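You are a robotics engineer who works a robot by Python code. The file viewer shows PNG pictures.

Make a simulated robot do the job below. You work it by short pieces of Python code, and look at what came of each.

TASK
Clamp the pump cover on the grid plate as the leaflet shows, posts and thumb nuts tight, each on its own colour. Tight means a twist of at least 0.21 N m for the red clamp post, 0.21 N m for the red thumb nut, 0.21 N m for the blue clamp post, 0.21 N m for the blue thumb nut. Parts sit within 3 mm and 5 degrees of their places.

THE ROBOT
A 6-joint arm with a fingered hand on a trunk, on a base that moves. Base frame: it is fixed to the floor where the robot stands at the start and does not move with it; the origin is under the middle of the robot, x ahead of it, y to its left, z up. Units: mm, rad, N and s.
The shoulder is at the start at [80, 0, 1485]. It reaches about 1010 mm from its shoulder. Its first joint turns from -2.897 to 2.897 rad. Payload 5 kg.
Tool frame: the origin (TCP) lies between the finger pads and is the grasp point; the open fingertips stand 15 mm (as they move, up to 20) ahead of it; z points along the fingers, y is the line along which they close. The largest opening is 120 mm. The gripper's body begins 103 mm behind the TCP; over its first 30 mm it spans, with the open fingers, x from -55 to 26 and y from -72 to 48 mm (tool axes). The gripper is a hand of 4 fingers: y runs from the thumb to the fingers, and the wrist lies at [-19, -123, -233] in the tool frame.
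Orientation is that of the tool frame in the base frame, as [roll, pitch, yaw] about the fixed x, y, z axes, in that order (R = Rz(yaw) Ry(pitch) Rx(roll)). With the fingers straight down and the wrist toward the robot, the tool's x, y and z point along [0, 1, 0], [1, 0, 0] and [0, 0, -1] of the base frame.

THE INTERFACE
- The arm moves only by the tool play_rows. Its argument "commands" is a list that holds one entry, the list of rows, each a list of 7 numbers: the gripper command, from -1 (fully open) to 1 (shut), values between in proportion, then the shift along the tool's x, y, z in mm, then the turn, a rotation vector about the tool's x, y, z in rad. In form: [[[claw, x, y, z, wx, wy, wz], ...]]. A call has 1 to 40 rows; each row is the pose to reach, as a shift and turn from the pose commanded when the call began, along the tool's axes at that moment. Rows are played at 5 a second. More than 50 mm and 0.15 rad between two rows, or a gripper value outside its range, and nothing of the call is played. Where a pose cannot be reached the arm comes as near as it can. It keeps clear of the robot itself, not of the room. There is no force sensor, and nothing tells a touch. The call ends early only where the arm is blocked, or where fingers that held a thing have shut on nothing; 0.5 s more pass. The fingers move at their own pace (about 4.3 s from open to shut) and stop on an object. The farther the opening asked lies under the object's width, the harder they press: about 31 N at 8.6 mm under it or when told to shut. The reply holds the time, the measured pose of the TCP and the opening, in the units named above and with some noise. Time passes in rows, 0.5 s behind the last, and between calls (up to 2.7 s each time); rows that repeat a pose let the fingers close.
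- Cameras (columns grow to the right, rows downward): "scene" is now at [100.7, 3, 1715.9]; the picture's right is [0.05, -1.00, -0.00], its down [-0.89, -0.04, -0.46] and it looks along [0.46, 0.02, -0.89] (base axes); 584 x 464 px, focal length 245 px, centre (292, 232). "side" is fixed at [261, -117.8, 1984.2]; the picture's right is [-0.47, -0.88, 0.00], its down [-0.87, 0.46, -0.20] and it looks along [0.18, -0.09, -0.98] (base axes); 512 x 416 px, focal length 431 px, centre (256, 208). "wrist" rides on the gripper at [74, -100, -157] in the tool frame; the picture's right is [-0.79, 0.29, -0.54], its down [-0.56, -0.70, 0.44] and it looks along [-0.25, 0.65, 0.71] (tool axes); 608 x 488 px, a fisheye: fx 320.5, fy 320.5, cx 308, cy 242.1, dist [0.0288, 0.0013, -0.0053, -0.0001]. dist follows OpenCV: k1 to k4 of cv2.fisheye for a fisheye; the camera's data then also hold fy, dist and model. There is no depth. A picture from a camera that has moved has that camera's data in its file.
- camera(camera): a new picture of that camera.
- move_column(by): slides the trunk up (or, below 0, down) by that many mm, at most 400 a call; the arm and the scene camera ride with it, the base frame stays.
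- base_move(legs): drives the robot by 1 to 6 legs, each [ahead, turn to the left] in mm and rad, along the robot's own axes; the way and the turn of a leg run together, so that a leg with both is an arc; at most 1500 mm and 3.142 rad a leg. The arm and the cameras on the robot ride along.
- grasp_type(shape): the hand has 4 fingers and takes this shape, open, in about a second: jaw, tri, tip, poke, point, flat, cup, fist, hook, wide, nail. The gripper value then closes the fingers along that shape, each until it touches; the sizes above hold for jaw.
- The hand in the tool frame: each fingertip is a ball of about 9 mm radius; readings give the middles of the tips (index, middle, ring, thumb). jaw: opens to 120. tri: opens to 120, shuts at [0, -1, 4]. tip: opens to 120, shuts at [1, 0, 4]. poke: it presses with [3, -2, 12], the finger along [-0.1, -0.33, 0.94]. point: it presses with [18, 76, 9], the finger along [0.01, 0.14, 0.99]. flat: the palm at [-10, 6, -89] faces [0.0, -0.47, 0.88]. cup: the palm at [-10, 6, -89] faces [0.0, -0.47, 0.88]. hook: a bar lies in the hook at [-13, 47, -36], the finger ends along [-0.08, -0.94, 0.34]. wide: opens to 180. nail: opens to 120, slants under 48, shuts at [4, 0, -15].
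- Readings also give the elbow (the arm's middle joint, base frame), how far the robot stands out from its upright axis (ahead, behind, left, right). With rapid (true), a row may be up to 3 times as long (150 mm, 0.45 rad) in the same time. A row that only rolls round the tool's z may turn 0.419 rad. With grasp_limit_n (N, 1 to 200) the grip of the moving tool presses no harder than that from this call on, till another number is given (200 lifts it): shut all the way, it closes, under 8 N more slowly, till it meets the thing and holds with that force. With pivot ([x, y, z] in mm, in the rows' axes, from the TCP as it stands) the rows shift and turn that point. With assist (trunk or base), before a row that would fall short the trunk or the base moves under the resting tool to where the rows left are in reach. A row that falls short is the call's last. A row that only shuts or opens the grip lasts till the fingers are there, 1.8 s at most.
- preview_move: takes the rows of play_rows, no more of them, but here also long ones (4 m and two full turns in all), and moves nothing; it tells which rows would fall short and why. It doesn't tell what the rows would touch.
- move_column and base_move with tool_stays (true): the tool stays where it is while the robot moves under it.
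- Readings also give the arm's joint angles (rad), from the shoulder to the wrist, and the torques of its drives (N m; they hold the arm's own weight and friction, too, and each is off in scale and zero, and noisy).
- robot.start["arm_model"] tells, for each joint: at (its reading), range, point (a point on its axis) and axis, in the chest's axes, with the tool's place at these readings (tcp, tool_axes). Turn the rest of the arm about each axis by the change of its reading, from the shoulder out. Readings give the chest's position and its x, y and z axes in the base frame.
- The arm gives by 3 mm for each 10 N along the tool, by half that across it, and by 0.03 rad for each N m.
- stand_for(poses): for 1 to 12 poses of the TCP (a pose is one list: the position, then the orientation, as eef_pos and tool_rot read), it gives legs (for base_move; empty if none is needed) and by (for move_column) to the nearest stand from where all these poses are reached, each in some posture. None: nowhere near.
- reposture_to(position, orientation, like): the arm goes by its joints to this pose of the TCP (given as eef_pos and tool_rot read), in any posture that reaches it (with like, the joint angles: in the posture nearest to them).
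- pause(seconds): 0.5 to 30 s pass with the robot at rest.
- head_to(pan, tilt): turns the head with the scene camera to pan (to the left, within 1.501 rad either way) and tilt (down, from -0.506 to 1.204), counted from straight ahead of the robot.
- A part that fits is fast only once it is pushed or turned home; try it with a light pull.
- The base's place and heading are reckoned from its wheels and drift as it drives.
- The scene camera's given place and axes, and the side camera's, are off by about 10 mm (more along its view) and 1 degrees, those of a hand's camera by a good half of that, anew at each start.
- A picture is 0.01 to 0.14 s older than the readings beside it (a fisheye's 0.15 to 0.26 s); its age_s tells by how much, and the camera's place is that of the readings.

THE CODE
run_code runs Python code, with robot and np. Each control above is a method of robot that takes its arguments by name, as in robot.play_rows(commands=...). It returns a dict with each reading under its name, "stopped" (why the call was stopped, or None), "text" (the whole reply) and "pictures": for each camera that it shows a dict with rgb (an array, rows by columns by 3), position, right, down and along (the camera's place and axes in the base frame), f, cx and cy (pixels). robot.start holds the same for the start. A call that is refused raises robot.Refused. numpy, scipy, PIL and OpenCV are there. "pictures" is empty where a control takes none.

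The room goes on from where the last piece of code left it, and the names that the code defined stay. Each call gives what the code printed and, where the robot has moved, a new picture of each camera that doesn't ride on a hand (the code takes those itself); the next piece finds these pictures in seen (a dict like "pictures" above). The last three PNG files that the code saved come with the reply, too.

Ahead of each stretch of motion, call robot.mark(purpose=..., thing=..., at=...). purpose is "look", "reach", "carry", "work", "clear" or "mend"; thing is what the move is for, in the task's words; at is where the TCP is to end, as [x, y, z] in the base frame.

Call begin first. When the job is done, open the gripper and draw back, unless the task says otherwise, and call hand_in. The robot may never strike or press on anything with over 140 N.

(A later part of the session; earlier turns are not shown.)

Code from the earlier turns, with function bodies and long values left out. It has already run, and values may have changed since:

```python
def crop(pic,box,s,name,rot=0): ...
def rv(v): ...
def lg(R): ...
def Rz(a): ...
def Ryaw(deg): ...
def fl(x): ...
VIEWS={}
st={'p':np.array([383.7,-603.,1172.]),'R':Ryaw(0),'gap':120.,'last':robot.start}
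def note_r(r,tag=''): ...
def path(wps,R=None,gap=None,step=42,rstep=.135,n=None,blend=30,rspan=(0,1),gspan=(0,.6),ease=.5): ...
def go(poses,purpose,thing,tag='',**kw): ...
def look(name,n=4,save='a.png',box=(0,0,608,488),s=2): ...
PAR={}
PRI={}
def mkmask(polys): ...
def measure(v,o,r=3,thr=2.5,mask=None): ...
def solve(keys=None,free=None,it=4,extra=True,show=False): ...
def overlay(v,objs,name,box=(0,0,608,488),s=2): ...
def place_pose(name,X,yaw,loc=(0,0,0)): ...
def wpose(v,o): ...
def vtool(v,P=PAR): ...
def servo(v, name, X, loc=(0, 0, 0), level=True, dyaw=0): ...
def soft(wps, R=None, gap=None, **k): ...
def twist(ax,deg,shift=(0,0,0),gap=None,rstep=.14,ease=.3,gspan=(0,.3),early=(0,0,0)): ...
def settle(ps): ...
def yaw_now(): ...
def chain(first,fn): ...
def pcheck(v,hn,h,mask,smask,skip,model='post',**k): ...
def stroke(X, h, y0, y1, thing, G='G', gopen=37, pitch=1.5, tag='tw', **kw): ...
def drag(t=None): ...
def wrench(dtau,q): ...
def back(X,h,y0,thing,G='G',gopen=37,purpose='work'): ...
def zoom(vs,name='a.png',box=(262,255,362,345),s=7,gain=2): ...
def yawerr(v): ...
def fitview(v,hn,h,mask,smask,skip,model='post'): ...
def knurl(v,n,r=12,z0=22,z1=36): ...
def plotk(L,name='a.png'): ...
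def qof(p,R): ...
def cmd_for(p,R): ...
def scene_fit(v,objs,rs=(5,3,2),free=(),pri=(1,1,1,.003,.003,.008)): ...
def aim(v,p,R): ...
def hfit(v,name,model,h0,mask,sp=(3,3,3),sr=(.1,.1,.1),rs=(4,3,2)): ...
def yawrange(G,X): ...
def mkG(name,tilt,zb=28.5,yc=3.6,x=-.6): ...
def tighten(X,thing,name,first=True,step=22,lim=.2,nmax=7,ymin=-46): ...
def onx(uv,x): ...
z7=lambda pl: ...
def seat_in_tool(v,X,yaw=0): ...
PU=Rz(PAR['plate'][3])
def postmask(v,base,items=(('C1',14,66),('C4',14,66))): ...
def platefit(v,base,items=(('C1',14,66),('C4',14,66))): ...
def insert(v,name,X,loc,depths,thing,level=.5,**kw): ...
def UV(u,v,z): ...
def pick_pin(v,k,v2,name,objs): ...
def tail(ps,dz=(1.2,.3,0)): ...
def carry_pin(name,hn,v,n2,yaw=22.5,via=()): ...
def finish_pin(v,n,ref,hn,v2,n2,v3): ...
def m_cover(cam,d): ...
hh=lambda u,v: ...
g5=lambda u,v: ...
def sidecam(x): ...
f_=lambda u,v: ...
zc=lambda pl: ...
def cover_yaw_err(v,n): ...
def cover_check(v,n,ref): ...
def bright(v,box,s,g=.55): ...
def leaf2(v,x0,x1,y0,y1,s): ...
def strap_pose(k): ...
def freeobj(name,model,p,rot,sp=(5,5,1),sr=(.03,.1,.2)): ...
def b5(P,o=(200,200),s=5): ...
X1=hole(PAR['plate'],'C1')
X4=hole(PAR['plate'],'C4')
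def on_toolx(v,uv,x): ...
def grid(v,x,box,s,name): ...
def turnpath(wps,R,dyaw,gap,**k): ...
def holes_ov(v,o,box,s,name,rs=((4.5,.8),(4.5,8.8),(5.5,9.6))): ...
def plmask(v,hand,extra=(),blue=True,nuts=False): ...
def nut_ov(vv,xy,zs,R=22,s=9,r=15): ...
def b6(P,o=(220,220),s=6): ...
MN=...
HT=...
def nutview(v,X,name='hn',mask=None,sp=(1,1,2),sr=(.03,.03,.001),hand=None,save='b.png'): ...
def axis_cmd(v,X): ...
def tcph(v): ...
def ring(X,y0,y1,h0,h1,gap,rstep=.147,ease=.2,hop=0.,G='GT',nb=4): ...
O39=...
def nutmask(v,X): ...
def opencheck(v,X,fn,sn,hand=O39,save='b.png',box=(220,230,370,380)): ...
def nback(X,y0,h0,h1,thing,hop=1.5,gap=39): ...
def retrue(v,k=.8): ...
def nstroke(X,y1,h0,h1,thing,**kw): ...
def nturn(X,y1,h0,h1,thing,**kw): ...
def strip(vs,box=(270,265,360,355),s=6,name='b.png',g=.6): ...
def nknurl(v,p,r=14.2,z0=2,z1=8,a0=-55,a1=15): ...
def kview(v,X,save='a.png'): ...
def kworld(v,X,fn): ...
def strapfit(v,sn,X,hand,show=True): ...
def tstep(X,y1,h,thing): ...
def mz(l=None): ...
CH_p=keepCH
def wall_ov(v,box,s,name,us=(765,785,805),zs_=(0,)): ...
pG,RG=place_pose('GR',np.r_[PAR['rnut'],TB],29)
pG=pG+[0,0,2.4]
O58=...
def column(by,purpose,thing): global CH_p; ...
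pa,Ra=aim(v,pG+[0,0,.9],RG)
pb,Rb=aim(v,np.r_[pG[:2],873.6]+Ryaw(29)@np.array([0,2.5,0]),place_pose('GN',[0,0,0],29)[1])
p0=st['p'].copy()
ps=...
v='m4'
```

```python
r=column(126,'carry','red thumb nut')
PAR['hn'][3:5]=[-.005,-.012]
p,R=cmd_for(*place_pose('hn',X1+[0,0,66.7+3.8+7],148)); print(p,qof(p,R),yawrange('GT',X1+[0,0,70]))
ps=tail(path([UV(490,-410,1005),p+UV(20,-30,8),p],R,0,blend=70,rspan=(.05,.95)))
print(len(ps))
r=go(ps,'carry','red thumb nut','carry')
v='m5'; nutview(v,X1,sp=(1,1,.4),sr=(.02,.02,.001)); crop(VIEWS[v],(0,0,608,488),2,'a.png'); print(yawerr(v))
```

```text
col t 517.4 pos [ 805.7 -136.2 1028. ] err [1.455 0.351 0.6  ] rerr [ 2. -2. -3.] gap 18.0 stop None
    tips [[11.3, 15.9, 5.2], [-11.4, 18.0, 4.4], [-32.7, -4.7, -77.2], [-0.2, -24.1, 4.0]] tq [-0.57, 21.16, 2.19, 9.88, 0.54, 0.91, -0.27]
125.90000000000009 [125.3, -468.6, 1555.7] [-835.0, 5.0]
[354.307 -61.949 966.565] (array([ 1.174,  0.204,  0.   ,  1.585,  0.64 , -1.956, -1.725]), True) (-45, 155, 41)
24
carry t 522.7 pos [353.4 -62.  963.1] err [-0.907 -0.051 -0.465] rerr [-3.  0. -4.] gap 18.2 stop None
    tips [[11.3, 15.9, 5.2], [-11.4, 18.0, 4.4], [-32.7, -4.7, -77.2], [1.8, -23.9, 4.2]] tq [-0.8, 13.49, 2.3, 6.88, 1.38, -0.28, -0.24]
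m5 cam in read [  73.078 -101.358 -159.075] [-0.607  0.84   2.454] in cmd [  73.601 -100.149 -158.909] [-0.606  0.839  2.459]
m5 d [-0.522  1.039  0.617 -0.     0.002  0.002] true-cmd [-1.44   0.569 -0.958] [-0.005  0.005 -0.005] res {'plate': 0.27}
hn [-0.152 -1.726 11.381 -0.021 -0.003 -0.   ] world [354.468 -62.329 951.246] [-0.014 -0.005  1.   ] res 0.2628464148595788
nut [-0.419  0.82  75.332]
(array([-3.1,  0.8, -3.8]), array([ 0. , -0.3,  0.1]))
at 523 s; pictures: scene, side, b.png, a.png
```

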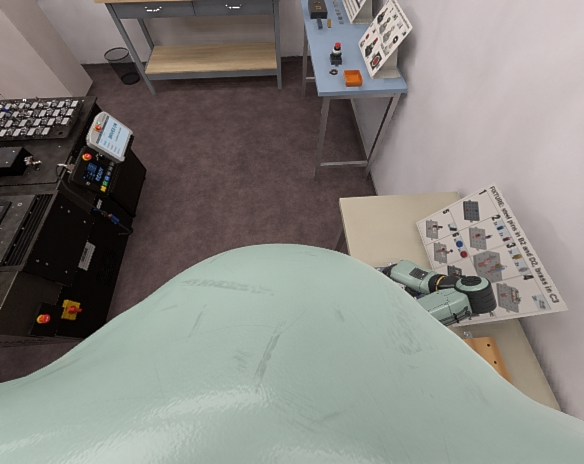

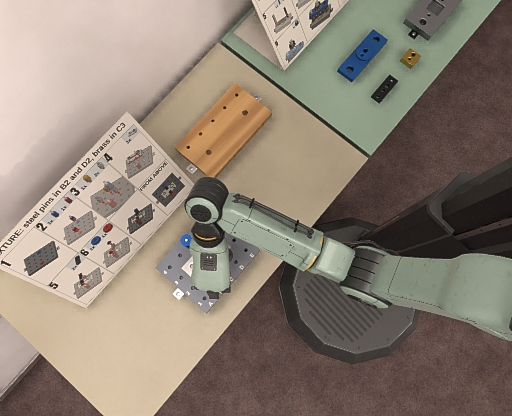

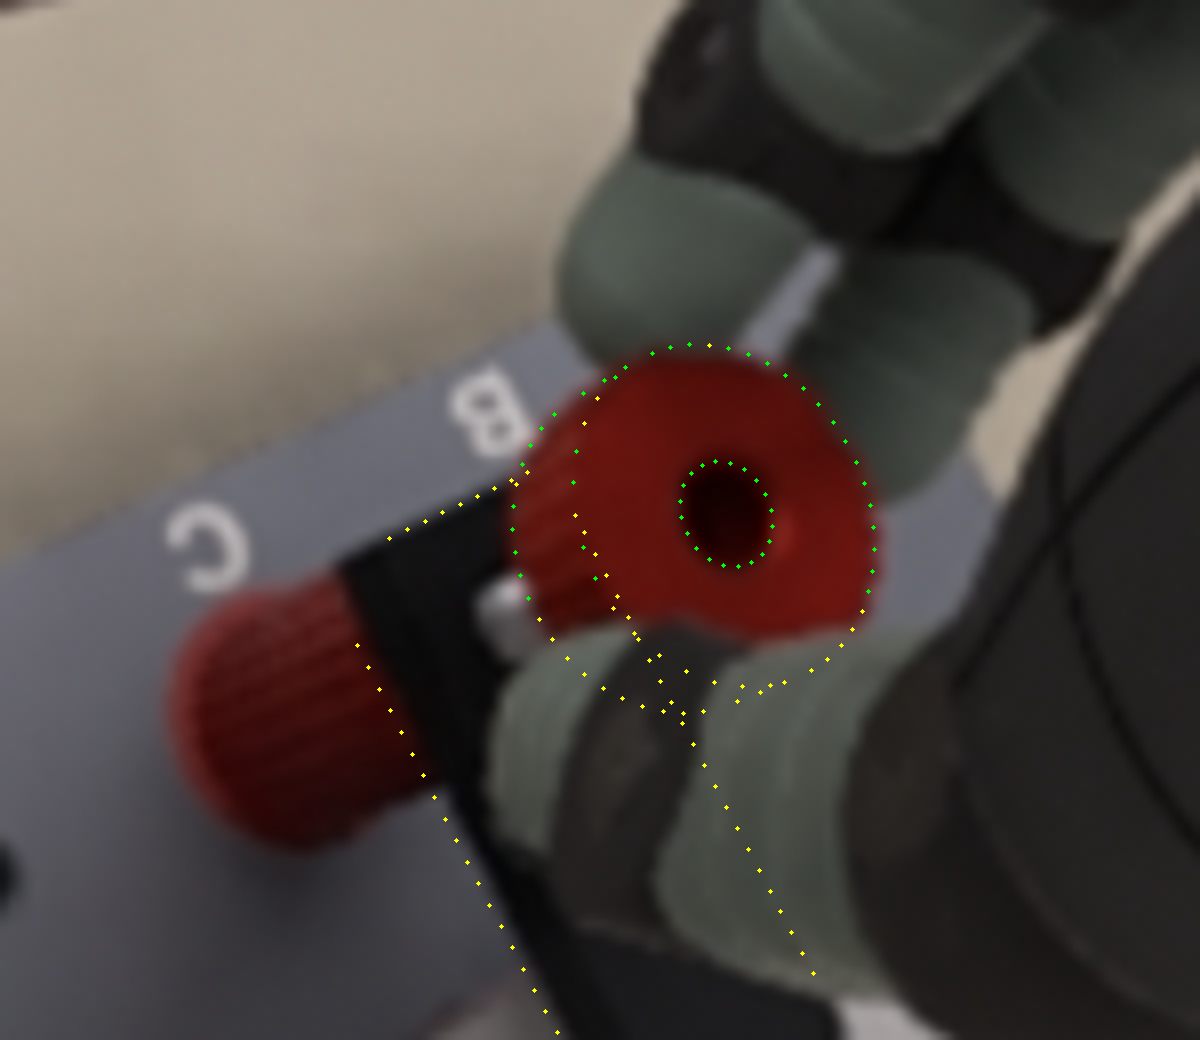

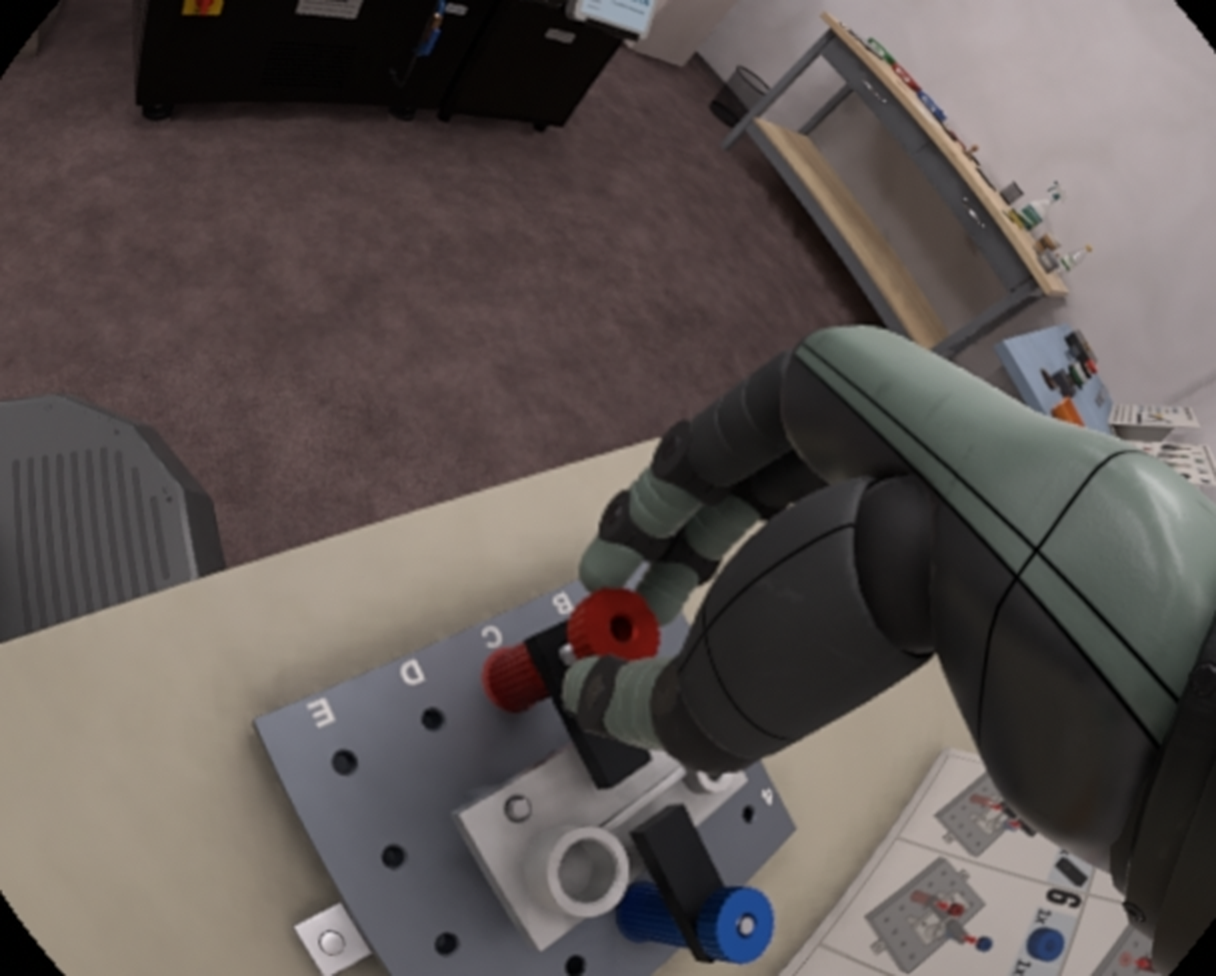

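```python
strapfit('m5','sb',X4,HT)
p,R=servo(v,'hn',X1+[0,0,70.5],level=False)
r=go([(p+[0,0,d],R,0) for d in (3,1,-1,-3,-5.5,-7.5,-8)],'carry','red thumb nut','ins')
nutview('m6',X1,sp=(.3,.3,2)); print(tcph('m6'))
```

```text
m5 sb [ 1.642 -0.371 41.366] angle -3.12 nose v 2.35 n 44
part at [354.468 -62.329 951.246] to go [ 0.697 -0.603 -4.832] axis [-0.014 -0.005  1.   ]
ins t 524.3 pos [353.4 -63.4 951.1] err [-1.603 -0.848  0.366] rerr [-3.  0. -4.] gap 18.2 stop None
    tips [[11.3, 15.9, 5.2], [-11.4, 18.0, 4.4], [-32.7, -4.7, -77.2], [1.8, -23.9, 4.2]] tq [-0.01, 12.58, 2.55, 8.26, 1.51, -0.06, -0.3]
m6 cam in read [  72.134 -101.356 -158.979] [-0.606  0.839  2.454] in cmd [  73.704  -99.99  -159.642] [-0.605  0.838  2.459]
m6 d [-0.204  1.134  1.003  0.     0.     0.003] true-cmd [-1.577  0.178  0.159] [-0.004  0.003 -0.003] res {'plate': 0.21}
hn [-0.097 -1.897 11.195 -0.051 -0.008 -0.   ] world [355.165 -63.45  939.723] [-0.027 -0.034  0.999] res 0.30265559915601337
nut [-0.195 -0.48  63.809]
74.9785287013683
at 524 s; pictures: scene, side, b.png
```

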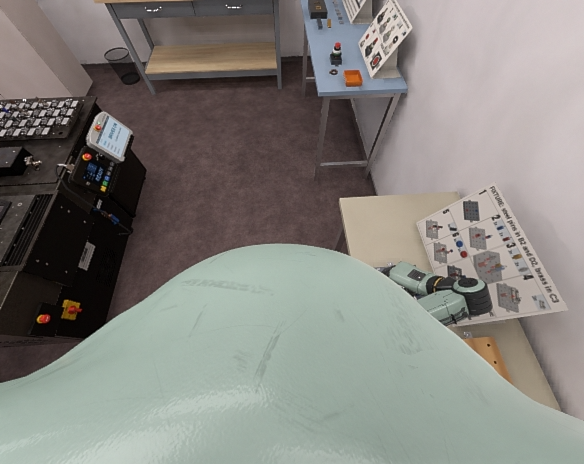

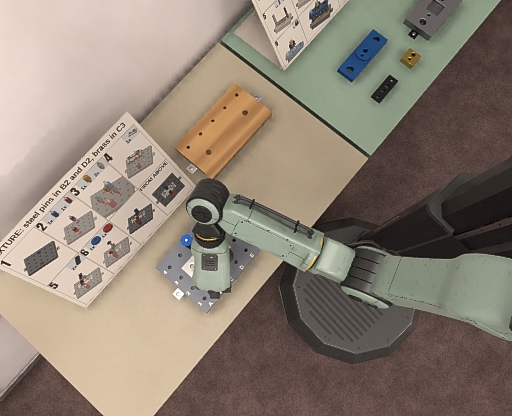

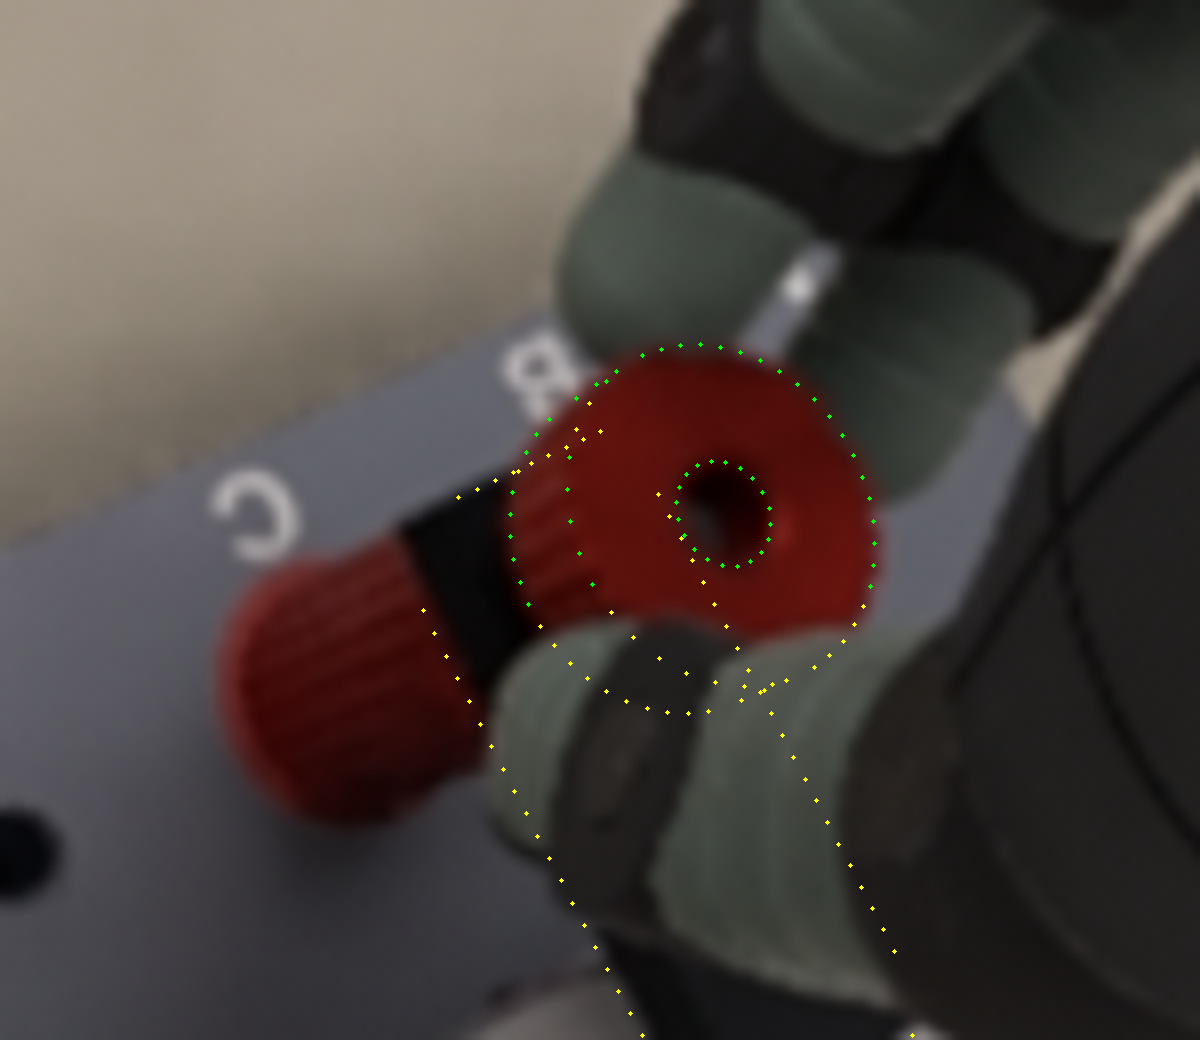

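```python
AXC=axis_cmd('m6',X1)
ps=twist(AXC,-45-yaw_now(),rstep=.147,ease=.2)
n=len(ps); ps=[(a-[0,0,3.4*min(1,(i+1)/3)]+np.array([-.3,.4,-.3])*(i+1)/n,b,g) for i,(a,b,g) in enumerate(ps)]
print(qof(*ps[-1][:2]))
r=go(settle(ps),'work','red thumb nut','tw1')
nutview('m7',X1,sp=(.3,.3,2),save='a.png'); print(tcph('m7'),drag()); strapfit('m7','sr',X1,HT)
```

```text
(array([ 0.638,  0.118,  0.   ,  1.639, -0.627, -1.962,  1.8  ]), True)
tw1 t 529.9 pos [357.6 -63.9 949.5] err [-0.408 -0.251  2.466] rerr [-2. -4. -2.] gap 18.2 stop None
    tips [[11.9, 16.2, 5.2], [-11.4, 18.0, 4.4], [-32.7, -4.7, -77.2], [1.8, -23.9, 4.2]] tq [-0.79, 10.55, 2.47, 6.94, -1.16, 0.18, -0.4]
m7 cam in read [  75.639  -98.415 -157.959] [-0.605  0.839  2.453] in cmd [  75.195  -99.148 -160.05 ] [-0.607  0.845  2.454]
m7 d [-0.584 -0.012  0.775  0.001  0.002  0.034] true-cmd [-0.55  -0.234  1.474] [-0.001 -0.002  0.034] res {'plate': 0.36}
hn [ 0.04  -2.09  10.647 -0.052 -0.037 -0.   ] world [355.894 -62.317 937.886] [0.015 0.053 0.999] res 0.273047943646278
nut [ 0.907  0.296 61.972]
72.59370389622507 [-0.038  0.077]
m7 sr [-0.668 -0.858 41.197] angle -0.3 nose v -1.12 n 36
at 530 s; pictures: scene, side, a.png
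```

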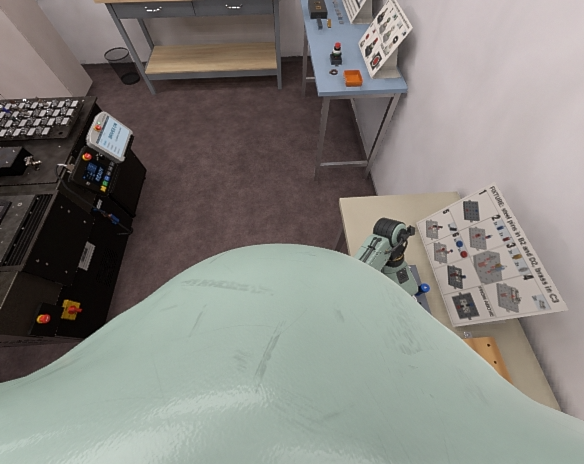

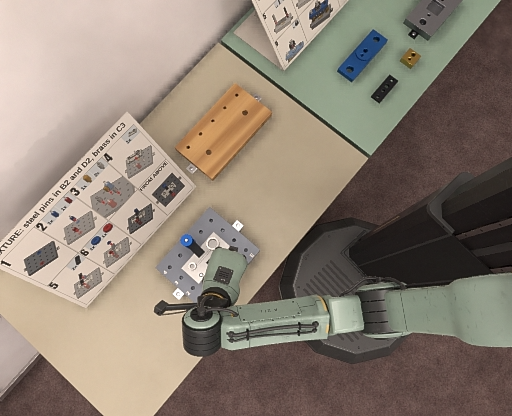

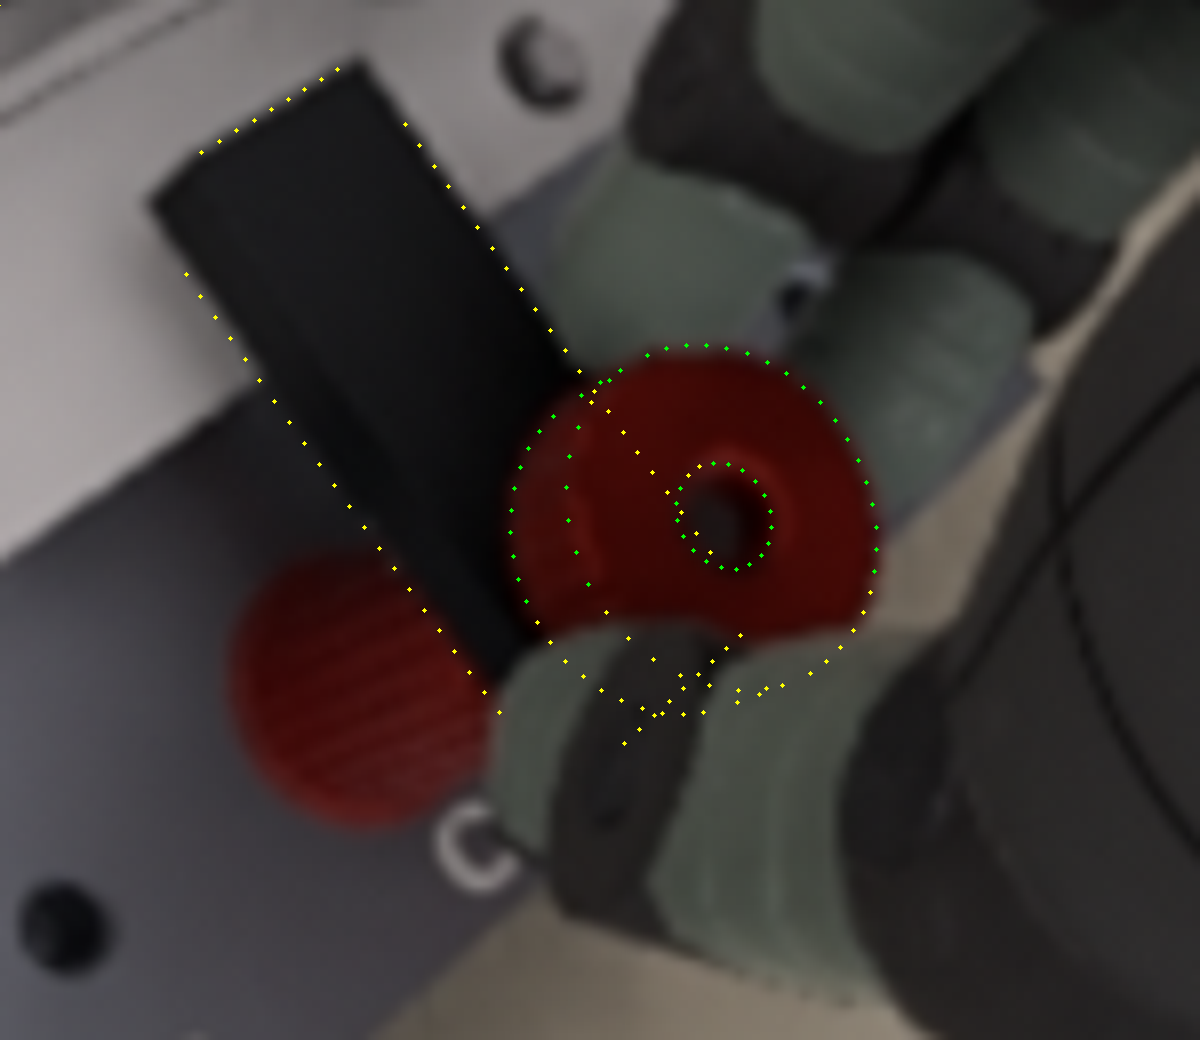

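```python
def retrue(v,k=.8):
    pt,Rt=vtool(v); w=VIEWS[v]; d=w['J']@PAR['intr'][3:]
    e=(pt-w['cmd_p'])-(d[:3]+[0,0,.6]); e2=w['tp']-w['cmd_p']; lag=abs(PAR['d_'+v][5]); a=.3 if lag<.008 else .6
    e[:2]=(1-a)*e[:2]+a*e2[:2]
    er=lg(Rt@w['cmd_R'].T)-d[3:]; er[2]=lg(w['tR']@w['cmd_R'].T)[2]
    st['p']=st['p']+k*e; st['R']=rv(.5*er)@st['R']; w['cmd_p']=st['p'].copy(); w['cmd_R']=st['R'].copy()
PAR['fr'][2]=61
r=nback(X1,154,70.5,69.8,'red thumb nut',hop=2)
v='m8'; look(v,save=None); opencheck(v,X1,'fr','sr',box=(220,270,370,420)); retrue(v)
r=nstroke(X1,-46,69.9,69.3,'red thumb nut')
r=nback(X1,154,69.3,69.8,'red thumb nut',hop=2)
v='m9'; look(v,save=None); opencheck(v,X1,'fr','sr',box=(220,270,370,420)); retrue(v)
```

```text
back t 536.9 pos [357.  -63.7 948.6] err [ 0.614 -0.303  1.194] rerr [-4. -5. -2.] gap 37.3 stop None
    tips [[10.8, 28.9, 5.4], [-11.2, 28.7, 4.5], [-33.2, -9.0, -65.3], [0.4, -29.5, 4.0]] tq [-1.94, 12.72, 2.55, 7.47, 1.3, -0.17, -0.42]
m8 cam in read [  73.774 -100.321 -157.549] [-0.608  0.842  2.452] in cmd [  73.742  -99.921 -159.448] [-0.605  0.834  2.455]
m8 d [-0.65   0.868  1.065 -0.002  0.002  0.003] true-cmd [-0.843  0.184  0.466] [-0.006 -0.    -0.001] res {'plate': 0.24}
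nut [ 0.005 -0.001 60.68 ] in tool [-0.184  0.508 11.274] tcph 72.0 tilt [ 0.    -0.009] | strap [-0.943  0.349 41.197] -0.2
tw t 543.1 pos [355.3 -61.8 946.2] err [-0.637 -0.004 -0.708] rerr [ 4. -6.  4.] gap 19.9 stop None
    tips [[10.5, 17.4, 5.2], [-12.7, 19.5, 5.2], [-34.1, -4.9, -78.3], [1.0, -22.0, 3.8]] tq [0.03, 10.36, 0.97, 7.01, -0.7, -0.18, -0.4]
   drag [-0.052  0.09 ]
back t 550.3 pos [356.4 -63.5 947.1] err [ 0.014 -0.103 -0.306] rerr [ 2. -1.  2.] gap 36.8 stop None
    tips [[11.5, 28.1, 5.7], [-13.1, 28.8, 5.3], [-32.6, -7.4, -66.3], [-0.1, -30.2, 4.4]] tq [-0.68, 12.61, 2.44, 6.08, 1.43, -0.22, -0.4]
m9 cam in read [  72.198 -100.58  -158.468] [-0.608  0.839  2.456] in cmd [  72.318 -100.787 -158.051] [-0.608  0.838  2.453]
m9 d [-0.794  0.018  0.959 -0.002  0.002  0.002] true-cmd [-0.823  0.117 -0.844] [-0.002  0.003  0.   ] res {'plate': 0.23}
nut [ 0.009  0.003 60.2  ] in tool [-0.211  0.498 10.446] tcph 70.6 tilt [-0.003 -0.005] | strap [-0.54   0.314 41.215] -5.0
at 550 s; pictures: scene, side, b.png
```

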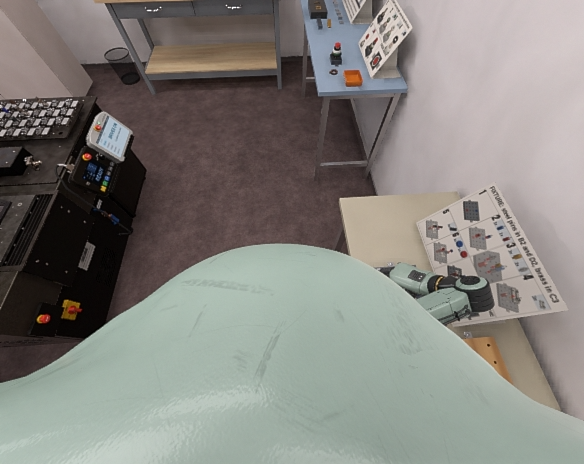

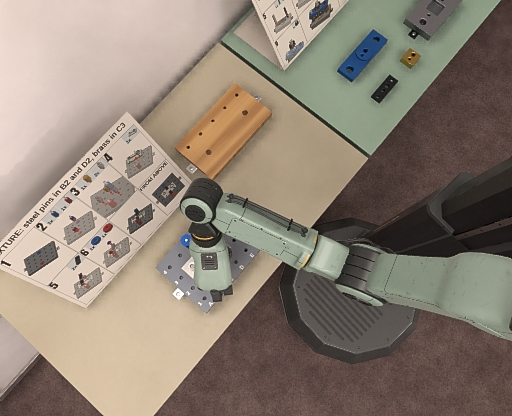

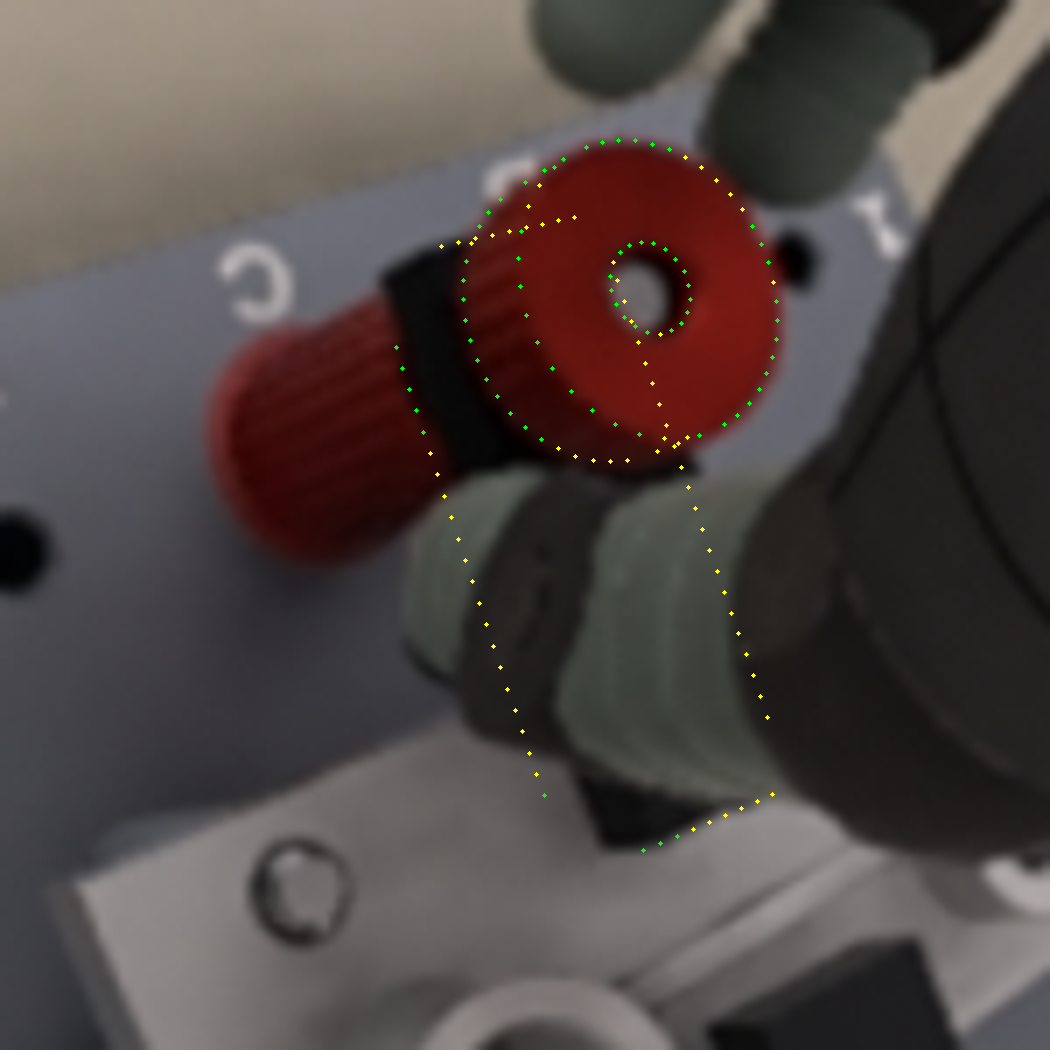

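```python
def endview(v):
    look(v,save=None); plmask(v,HT,nuts=True); scene_fit(v,['plate'],rs=(6,4,2),pri=(1,1,1,.003,.003,.03))
    PAR['sr']=SR.copy(); a=strapfit(v,'sr',X1,HT); print('   tcph',round(tcph(v),1)); return a
def startview(v):
    look(v,save=None); plmask(v,O39,nuts=True); scene_fit(v,['plate'],rs=(5,3,2),pri=(1,1,1,.003,.003,.02)); PRI['fr'][0][2]=PAR['fr'][2]
    for rr in (3,2,1.5): measure(v,'fr',rr,mask=O39); solve([(v,'fr')],['fr'],extra=False)
    pt,Rt=vtool(v); print('NUT',PAR['fr'],'in tool',Rt.T@(X1+PAR['fr']-pt),'tcph',round(tcph(v),1)); retrue(v)
SR=np.r_[X1+UV(-.7,-.5,41.2),0,0,.378]
for i in (10,11,12):
    r=nstroke(X1,-46,69.9,69.3,'red thumb nut')
    a=endview('m%de'%i)
    if abs(drag()[0])>.1 or abs(a)>2.5: break
    r=nback(X1,154,69.3,69.8,'red thumb nut',hop=2)
    startview('m%d'%i)
overlay('m%de'%i,['sr'],'a.png',(220,240,370,380),7)
```

```text
tw t 556.5 pos [355.1 -62.5 946.1] err [-0.837 -0.704 -0.808] rerr [ 5. -0.  1.] gap 19.3 stop None
    tips [[10.5, 17.9, 5.3], [-11.0, 19.3, 4.7], [-33.7, -4.7, -77.7], [1.2, -22.3, 3.8]] tq [-0.87, 10.26, 1.98, 7.58, -1.01, -0.15, -0.4]
   drag [-0.035  0.065]
m10e cam in read [  75.545  -99.311 -158.397] [-0.607  0.838  2.454] in cmd [  73.695  -98.877 -158.269] [-0.6    0.835  2.456]
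m10e d [ 0.871 -0.402  1.246  0.     0.001  0.017] true-cmd [-0.012 -0.851 -1.089] [0.006 0.002 0.02 ] res {'plate': 0.34}
m10e sr [-0.532 -0.942 41.197] angle -0.13 nose v -1.05 n 34
   tcph 69.9
back t 563.6 pos [355.7 -62.8 945.9] err [-0.686  0.597 -1.506] rerr [2. 3. 1.] gap 39.7 stop None
    tips [[11.9, 28.9, 5.5], [-10.9, 29.7, 5.1], [-32.9, -7.8, -66.0], [0.3, -30.2, 3.2]] tq [-0.9, 12.53, 2.34, 8.15, 1.3, -0.49, -0.24]
m10 cam in read [  75.296  -99.899 -159.109] [-0.609  0.839  2.454] in cmd [  75.031  -99.766 -157.145] [-0.61   0.844  2.452]
m10 d [ 1.377  0.385  1.913 -0.001 -0.003 -0.021] true-cmd [-0.412  0.002 -0.689] [ 0.     0.003 -0.024] res {'plate': 0.24}
NUT [ 0.02   0.009 59.98 ] in tool [-0.101  0.901 10.823] tcph 70.8
tw t 569.7 pos [355.3 -61.6 946.5] err [-0.637  0.196 -0.408] rerr [ 2.  0. -3.] gap 21.2 stop None
    tips [[11.4, 18.4, 5.7], [-11.2, 18.5, 5.0], [-33.8, -5.2, -78.1], [-1.6, -22.0, 3.3]] tq [-0.23, 11.42, 2.37, 8.12, -1.17, -0.58, -0.41]
   drag [0.042 0.004]
m11e cam in read [  74.598  -99.5   -158.923] [-0.607  0.837  2.453] in cmd [  74.392  -99.597 -158.765] [-0.607  0.835  2.456]
m11e d [ 1.01  -0.529  0.321 -0.     0.001  0.036] true-cmd [-0.098 -0.318 -1.378] [0.002 0.003 0.035] res {'plate': 0.29}
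m11e sr [-0.474 -0.928 41.203] angle -0.04 nose v -0.96 n 34
   tcph 69.6
back t 576.8 pos [356.2 -62.7 946.2] err [-0.186  0.697 -1.206] rerr [2. 1. 2.] gap 38.9 stop None
    tips [[11.7, 27.6, 5.1], [-10.9, 29.0, 4.8], [-33.3, -8.1, -65.9], [-0.4, -29.9, 2.4]] tq [-0.32, 12.35, 1.82, 7.33, 1.31, -0.4, -0.31]
m11 cam in read [  74.313 -101.141 -157.586] [-0.608  0.841  2.454] in cmd [  73.794 -101.167 -156.046] [-0.609  0.844  2.45 ]
m11 d [ 0.58   0.209  1.465 -0.001 -0.    -0.013] true-cmd [-0.077  0.075 -1.567] [ 0.     0.004 -0.014] res {'plate': 0.26}
NUT [ 0.013  0.004 58.369] in tool [ 0.105  1.163 11.558] tcph 69.9
tw t 583.0 pos [354.5 -62.8 945.8] err [-1.437 -1.004 -1.108] rerr [ 3. -8. -4.] gap 21.1 stop None
    tips [[12.3, 16.8, 5.1], [-11.0, 18.8, 4.5], [-33.2, -4.7, -78.5], [1.3, -22.5, 3.4]] tq [-0.71, 11.29, 2.45, 7.7, -0.58, -0.58, -0.36]
   drag [-0.016  0.086]
m12e cam in read [  75.039  -98.879 -158.721] [-0.608  0.839  2.454] in cmd [  72.41   -99.419 -157.877] [-0.602  0.846  2.46 ]
m12e d [ 0.885 -0.191  1.814  0.003  0.004  0.007] true-cmd [-0.619 -1.33  -0.609] [ 0.006 -0.004  0.004] res {'plate': 0.31}
m12e sr [-1.135 -0.754 41.177] angle -0.23 nose v -0.95 n 36
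   tcph 70.4
back t 590.2 pos [355.5 -62.5 946.7] err [-0.886  0.897 -0.706] rerr [-1.  1. -2.] gap 39.9 stop None
    tips [[11.5, 29.0, 4.3], [-11.5, 28.8, 5.2], [-33.7, -8.3, -66.0], [0.2, -29.5, 3.4]] tq [0.32, 12.74, 1.41, 6.88, 1.61, -0.31, -0.28]
m12 cam in read [  74.719  -99.563 -158.643] [-0.608  0.836  2.451] in cmd [  74.255  -98.391 -157.949] [-0.608  0.837  2.452]
m12 d [ 0.357 -0.579  0.845 -0.002  0.001  0.001] true-cmd [-1.621 -0.376 -1.239] [-0.004  0.003 -0.002] res {'plate': 0.24}
NUT [ 0.005 -0.    58.356] in tool [-1.025  0.01  11.889] tcph 70.3
at 590 s; pictures: scene, side, a.png
```

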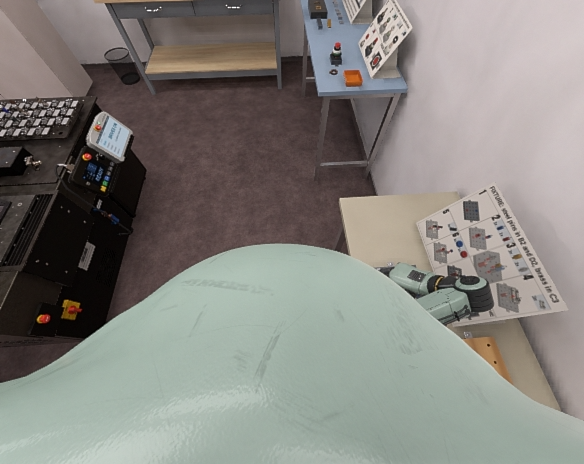

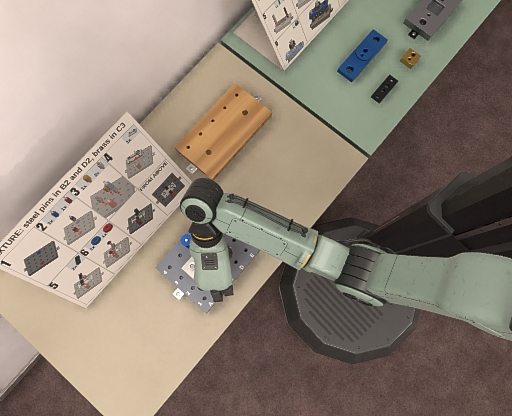

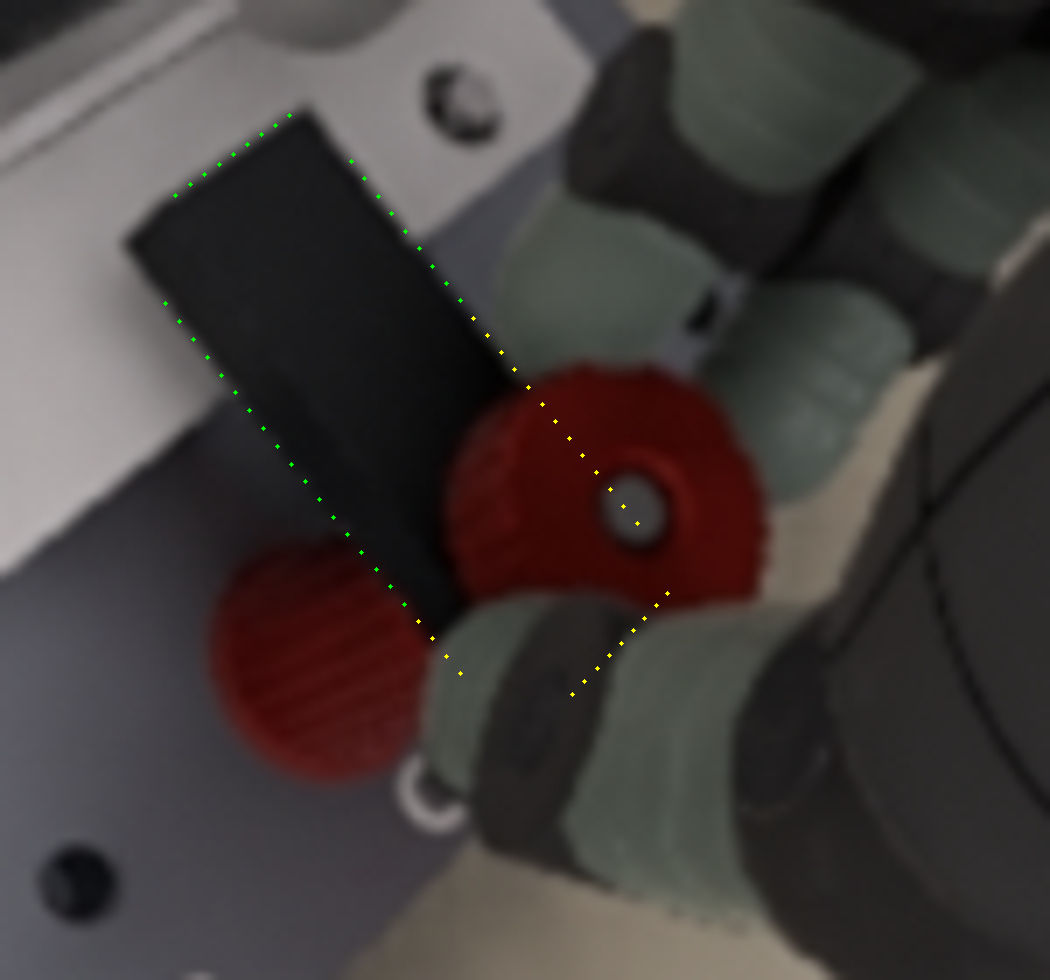

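```python
r=nstroke(X1,-46,69.9,69.3,'red thumb nut')
a=endview('m13e')
ps=[(st['p'],st['R'],48)]
for y,h in ((-45,65),(-43,59.5),(-39,56.8),(-35,56.5),(-32.8,56.5),(-32.5,56.5)): ps.append((*cmd_for(*place_pose('GT',X1+[0,0,h],y)),48))
r=go(ps,'work','black strap on the red post','nudge')
v='m14'; look(v,save=None)
O48=mkmask([[(588,540),(605,480),(660,410),(780,345),(820,315),(1216,400),(1216,976),(1120,976),(1090,880),(930,730),(920,690),(740,800),(660,790),(565,760),(545,715),(562,682),(660,675),(700,610),(690,580),(670,596),(640,588),(635,565),(600,562)]])
plmask(v,O48,nuts=True); scene_fit(v,['plate'],rs=(6,4,2),pri=(1,1,1,.003,.003,.02)); strapfit(v,'sr',X1,O48)
pt,Rt=vtool(v); po,Ro=wpose(v,'sr'); print('index in strap',Ro.T@(pt+Rt@np.array([11.5,33,5])-po),VIEWS[v]['tips'][0])
overlay(v,['sr'],'a.png',(220,220,370,380),7)
```

```text
tw t 596.7 pos [356.2 -62.7 946.1] err [ 0.263 -0.904 -0.808] rerr [ 5. -5. -2.] gap 21.1 stop None
    tips [[11.6, 18.5, 5.2], [-10.3, 19.0, 4.7], [-32.7, -5.2, -78.2], [-0.7, -21.6, 3.2]] tq [-0.97, 10.68, 1.61, 8.14, -1.07, -0.58, -0.5]
   drag [0.033 0.023]
m13e cam in read [  74.213  -99.757 -158.008] [-0.607  0.838  2.454] in cmd [  72.843  -98.861 -157.674] [-0.6    0.841  2.459]
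m13e d [ 0.25  -0.089  1.621  0.002  0.003 -0.004] true-cmd [-0.197 -1.045 -0.913] [ 0.006 -0.001 -0.005] res {'plate': 0.35}
m13e sr [-0.952 -0.6   41.188] angle -0.59 nose v -1.12 n 35
   tcph 70.1
nudge t 599.5 pos [354.5 -62.6 933.8] err [-1.35  -0.791 -0.311] rerr [-1. -4. -8.] gap 47.9 stop None
    tips [[11.5, 33.3, 5.2], [-11.2, 32.7, 4.8], [-33.5, -9.0, -65.4], [-0.7, -33.7, 3.8]] tq [0.95, 10.34, 2.24, 7.59, -1.5, 0.1, -0.45]
m14 cam in read [  76.547  -98.228 -157.821] [-0.606  0.838  2.453] in cmd [  75.814  -98.934 -157.198] [-0.611  0.843  2.46 ]
m14 d [ 0.143 -0.66   1.764  0.     0.004 -0.021] true-cmd [-0.708 -0.897 -0.372] [-0.001  0.001 -0.027] res {'plate': 0.35}
m14 sr [-0.601 -0.969 41.2  ] angle -0.47 nose v -1.37 n 33
index in strap [ 28.762 -19.579  11.698] [11.5, 33.3, 5.2]
at 599 s; pictures: scene, side, a.png
```

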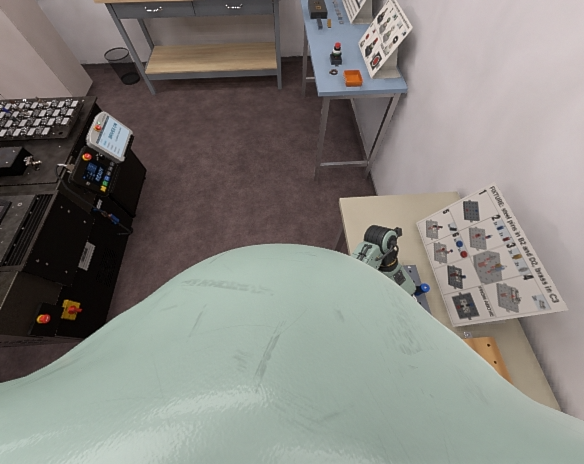

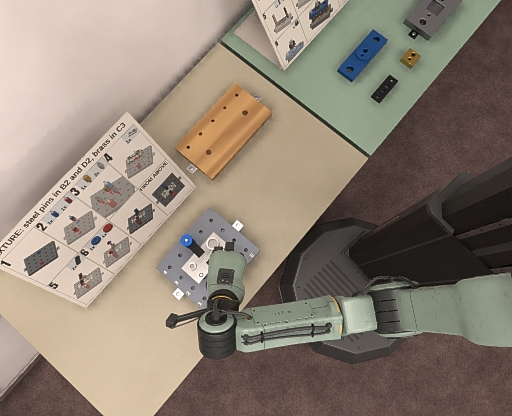

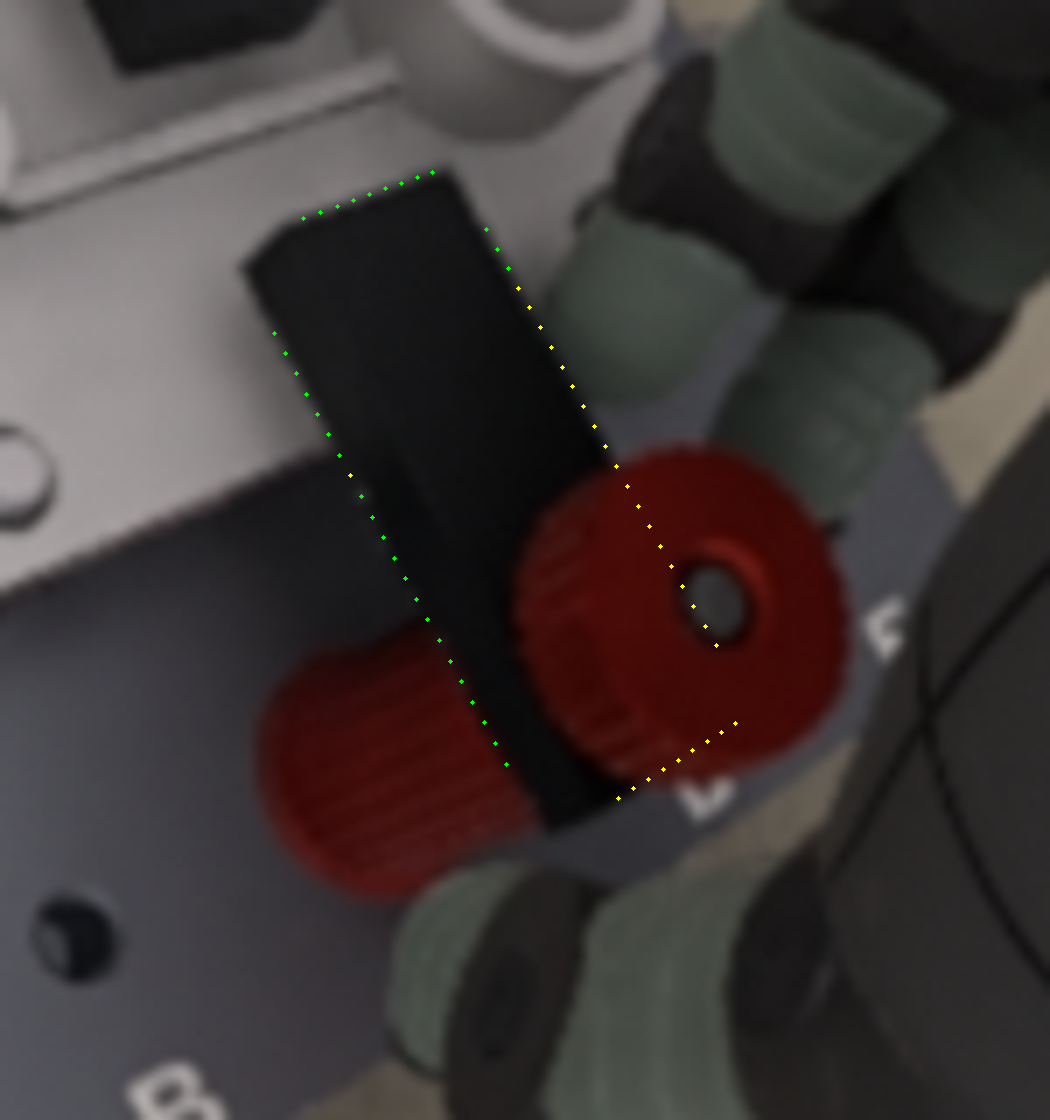

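```python
ps=[(*cmd_for(*place_pose('GT',X1+[0,0,56.2],y)),48) for y in (-30.7,-29.2,-29.05,-29.0)]
r=go(ps,'work','black strap on the red post','nudge')
v='m15'; look(v,save=None)
plmask(v,O48,nuts=True); scene_fit(v,['plate'],rs=(6,4,2),pri=(1,1,1,.003,.003,.02)); PAR['sr'][5]+=.03; strapfit(v,'sr',X1,O48)
pt,Rt=vtool(v); po,Ro=wpose(v,'sr'); print('index in strap',Ro.T@(pt+Rt@np.array([11.5,33,5])-po),VIEWS[v]['tips'][0])
overlay(v,['sr'],'a.png',(220,220,370,380),7)
```

```text
nudge t 600.3 pos [354.8 -62.4 933.3] err [-1.019 -0.574 -0.511] rerr [-2. -2. -4.] gap 47.9 stop None
    tips [[11.5, 33.3, 5.2], [-11.2, 32.7, 4.8], [-33.5, -9.0, -65.4], [-0.7, -33.7, 3.8]] tq [-0.56, 8.88, 2.24, 6.56, -1.41, 0.06, -0.48]
m15 cam in read [  75.25   -97.908 -157.378] [-0.609  0.838  2.455] in cmd [  74.736  -98.719 -156.517] [-0.613  0.841  2.457]
m15 d [ 0.357 -0.039  2.244  0.     0.003 -0.006] true-cmd [-0.56  -0.769 -0.251] [-0.002  0.002 -0.008] res {'plate': 0.34}
m15 sr [-0.325 -1.111 41.214] angle 3.6 nose v 2.02 n 34
index in strap [ 28.909 -19.171  11.468] [11.5, 33.3, 5.2]
at 600 s; pictures: scene, side, a.png
```

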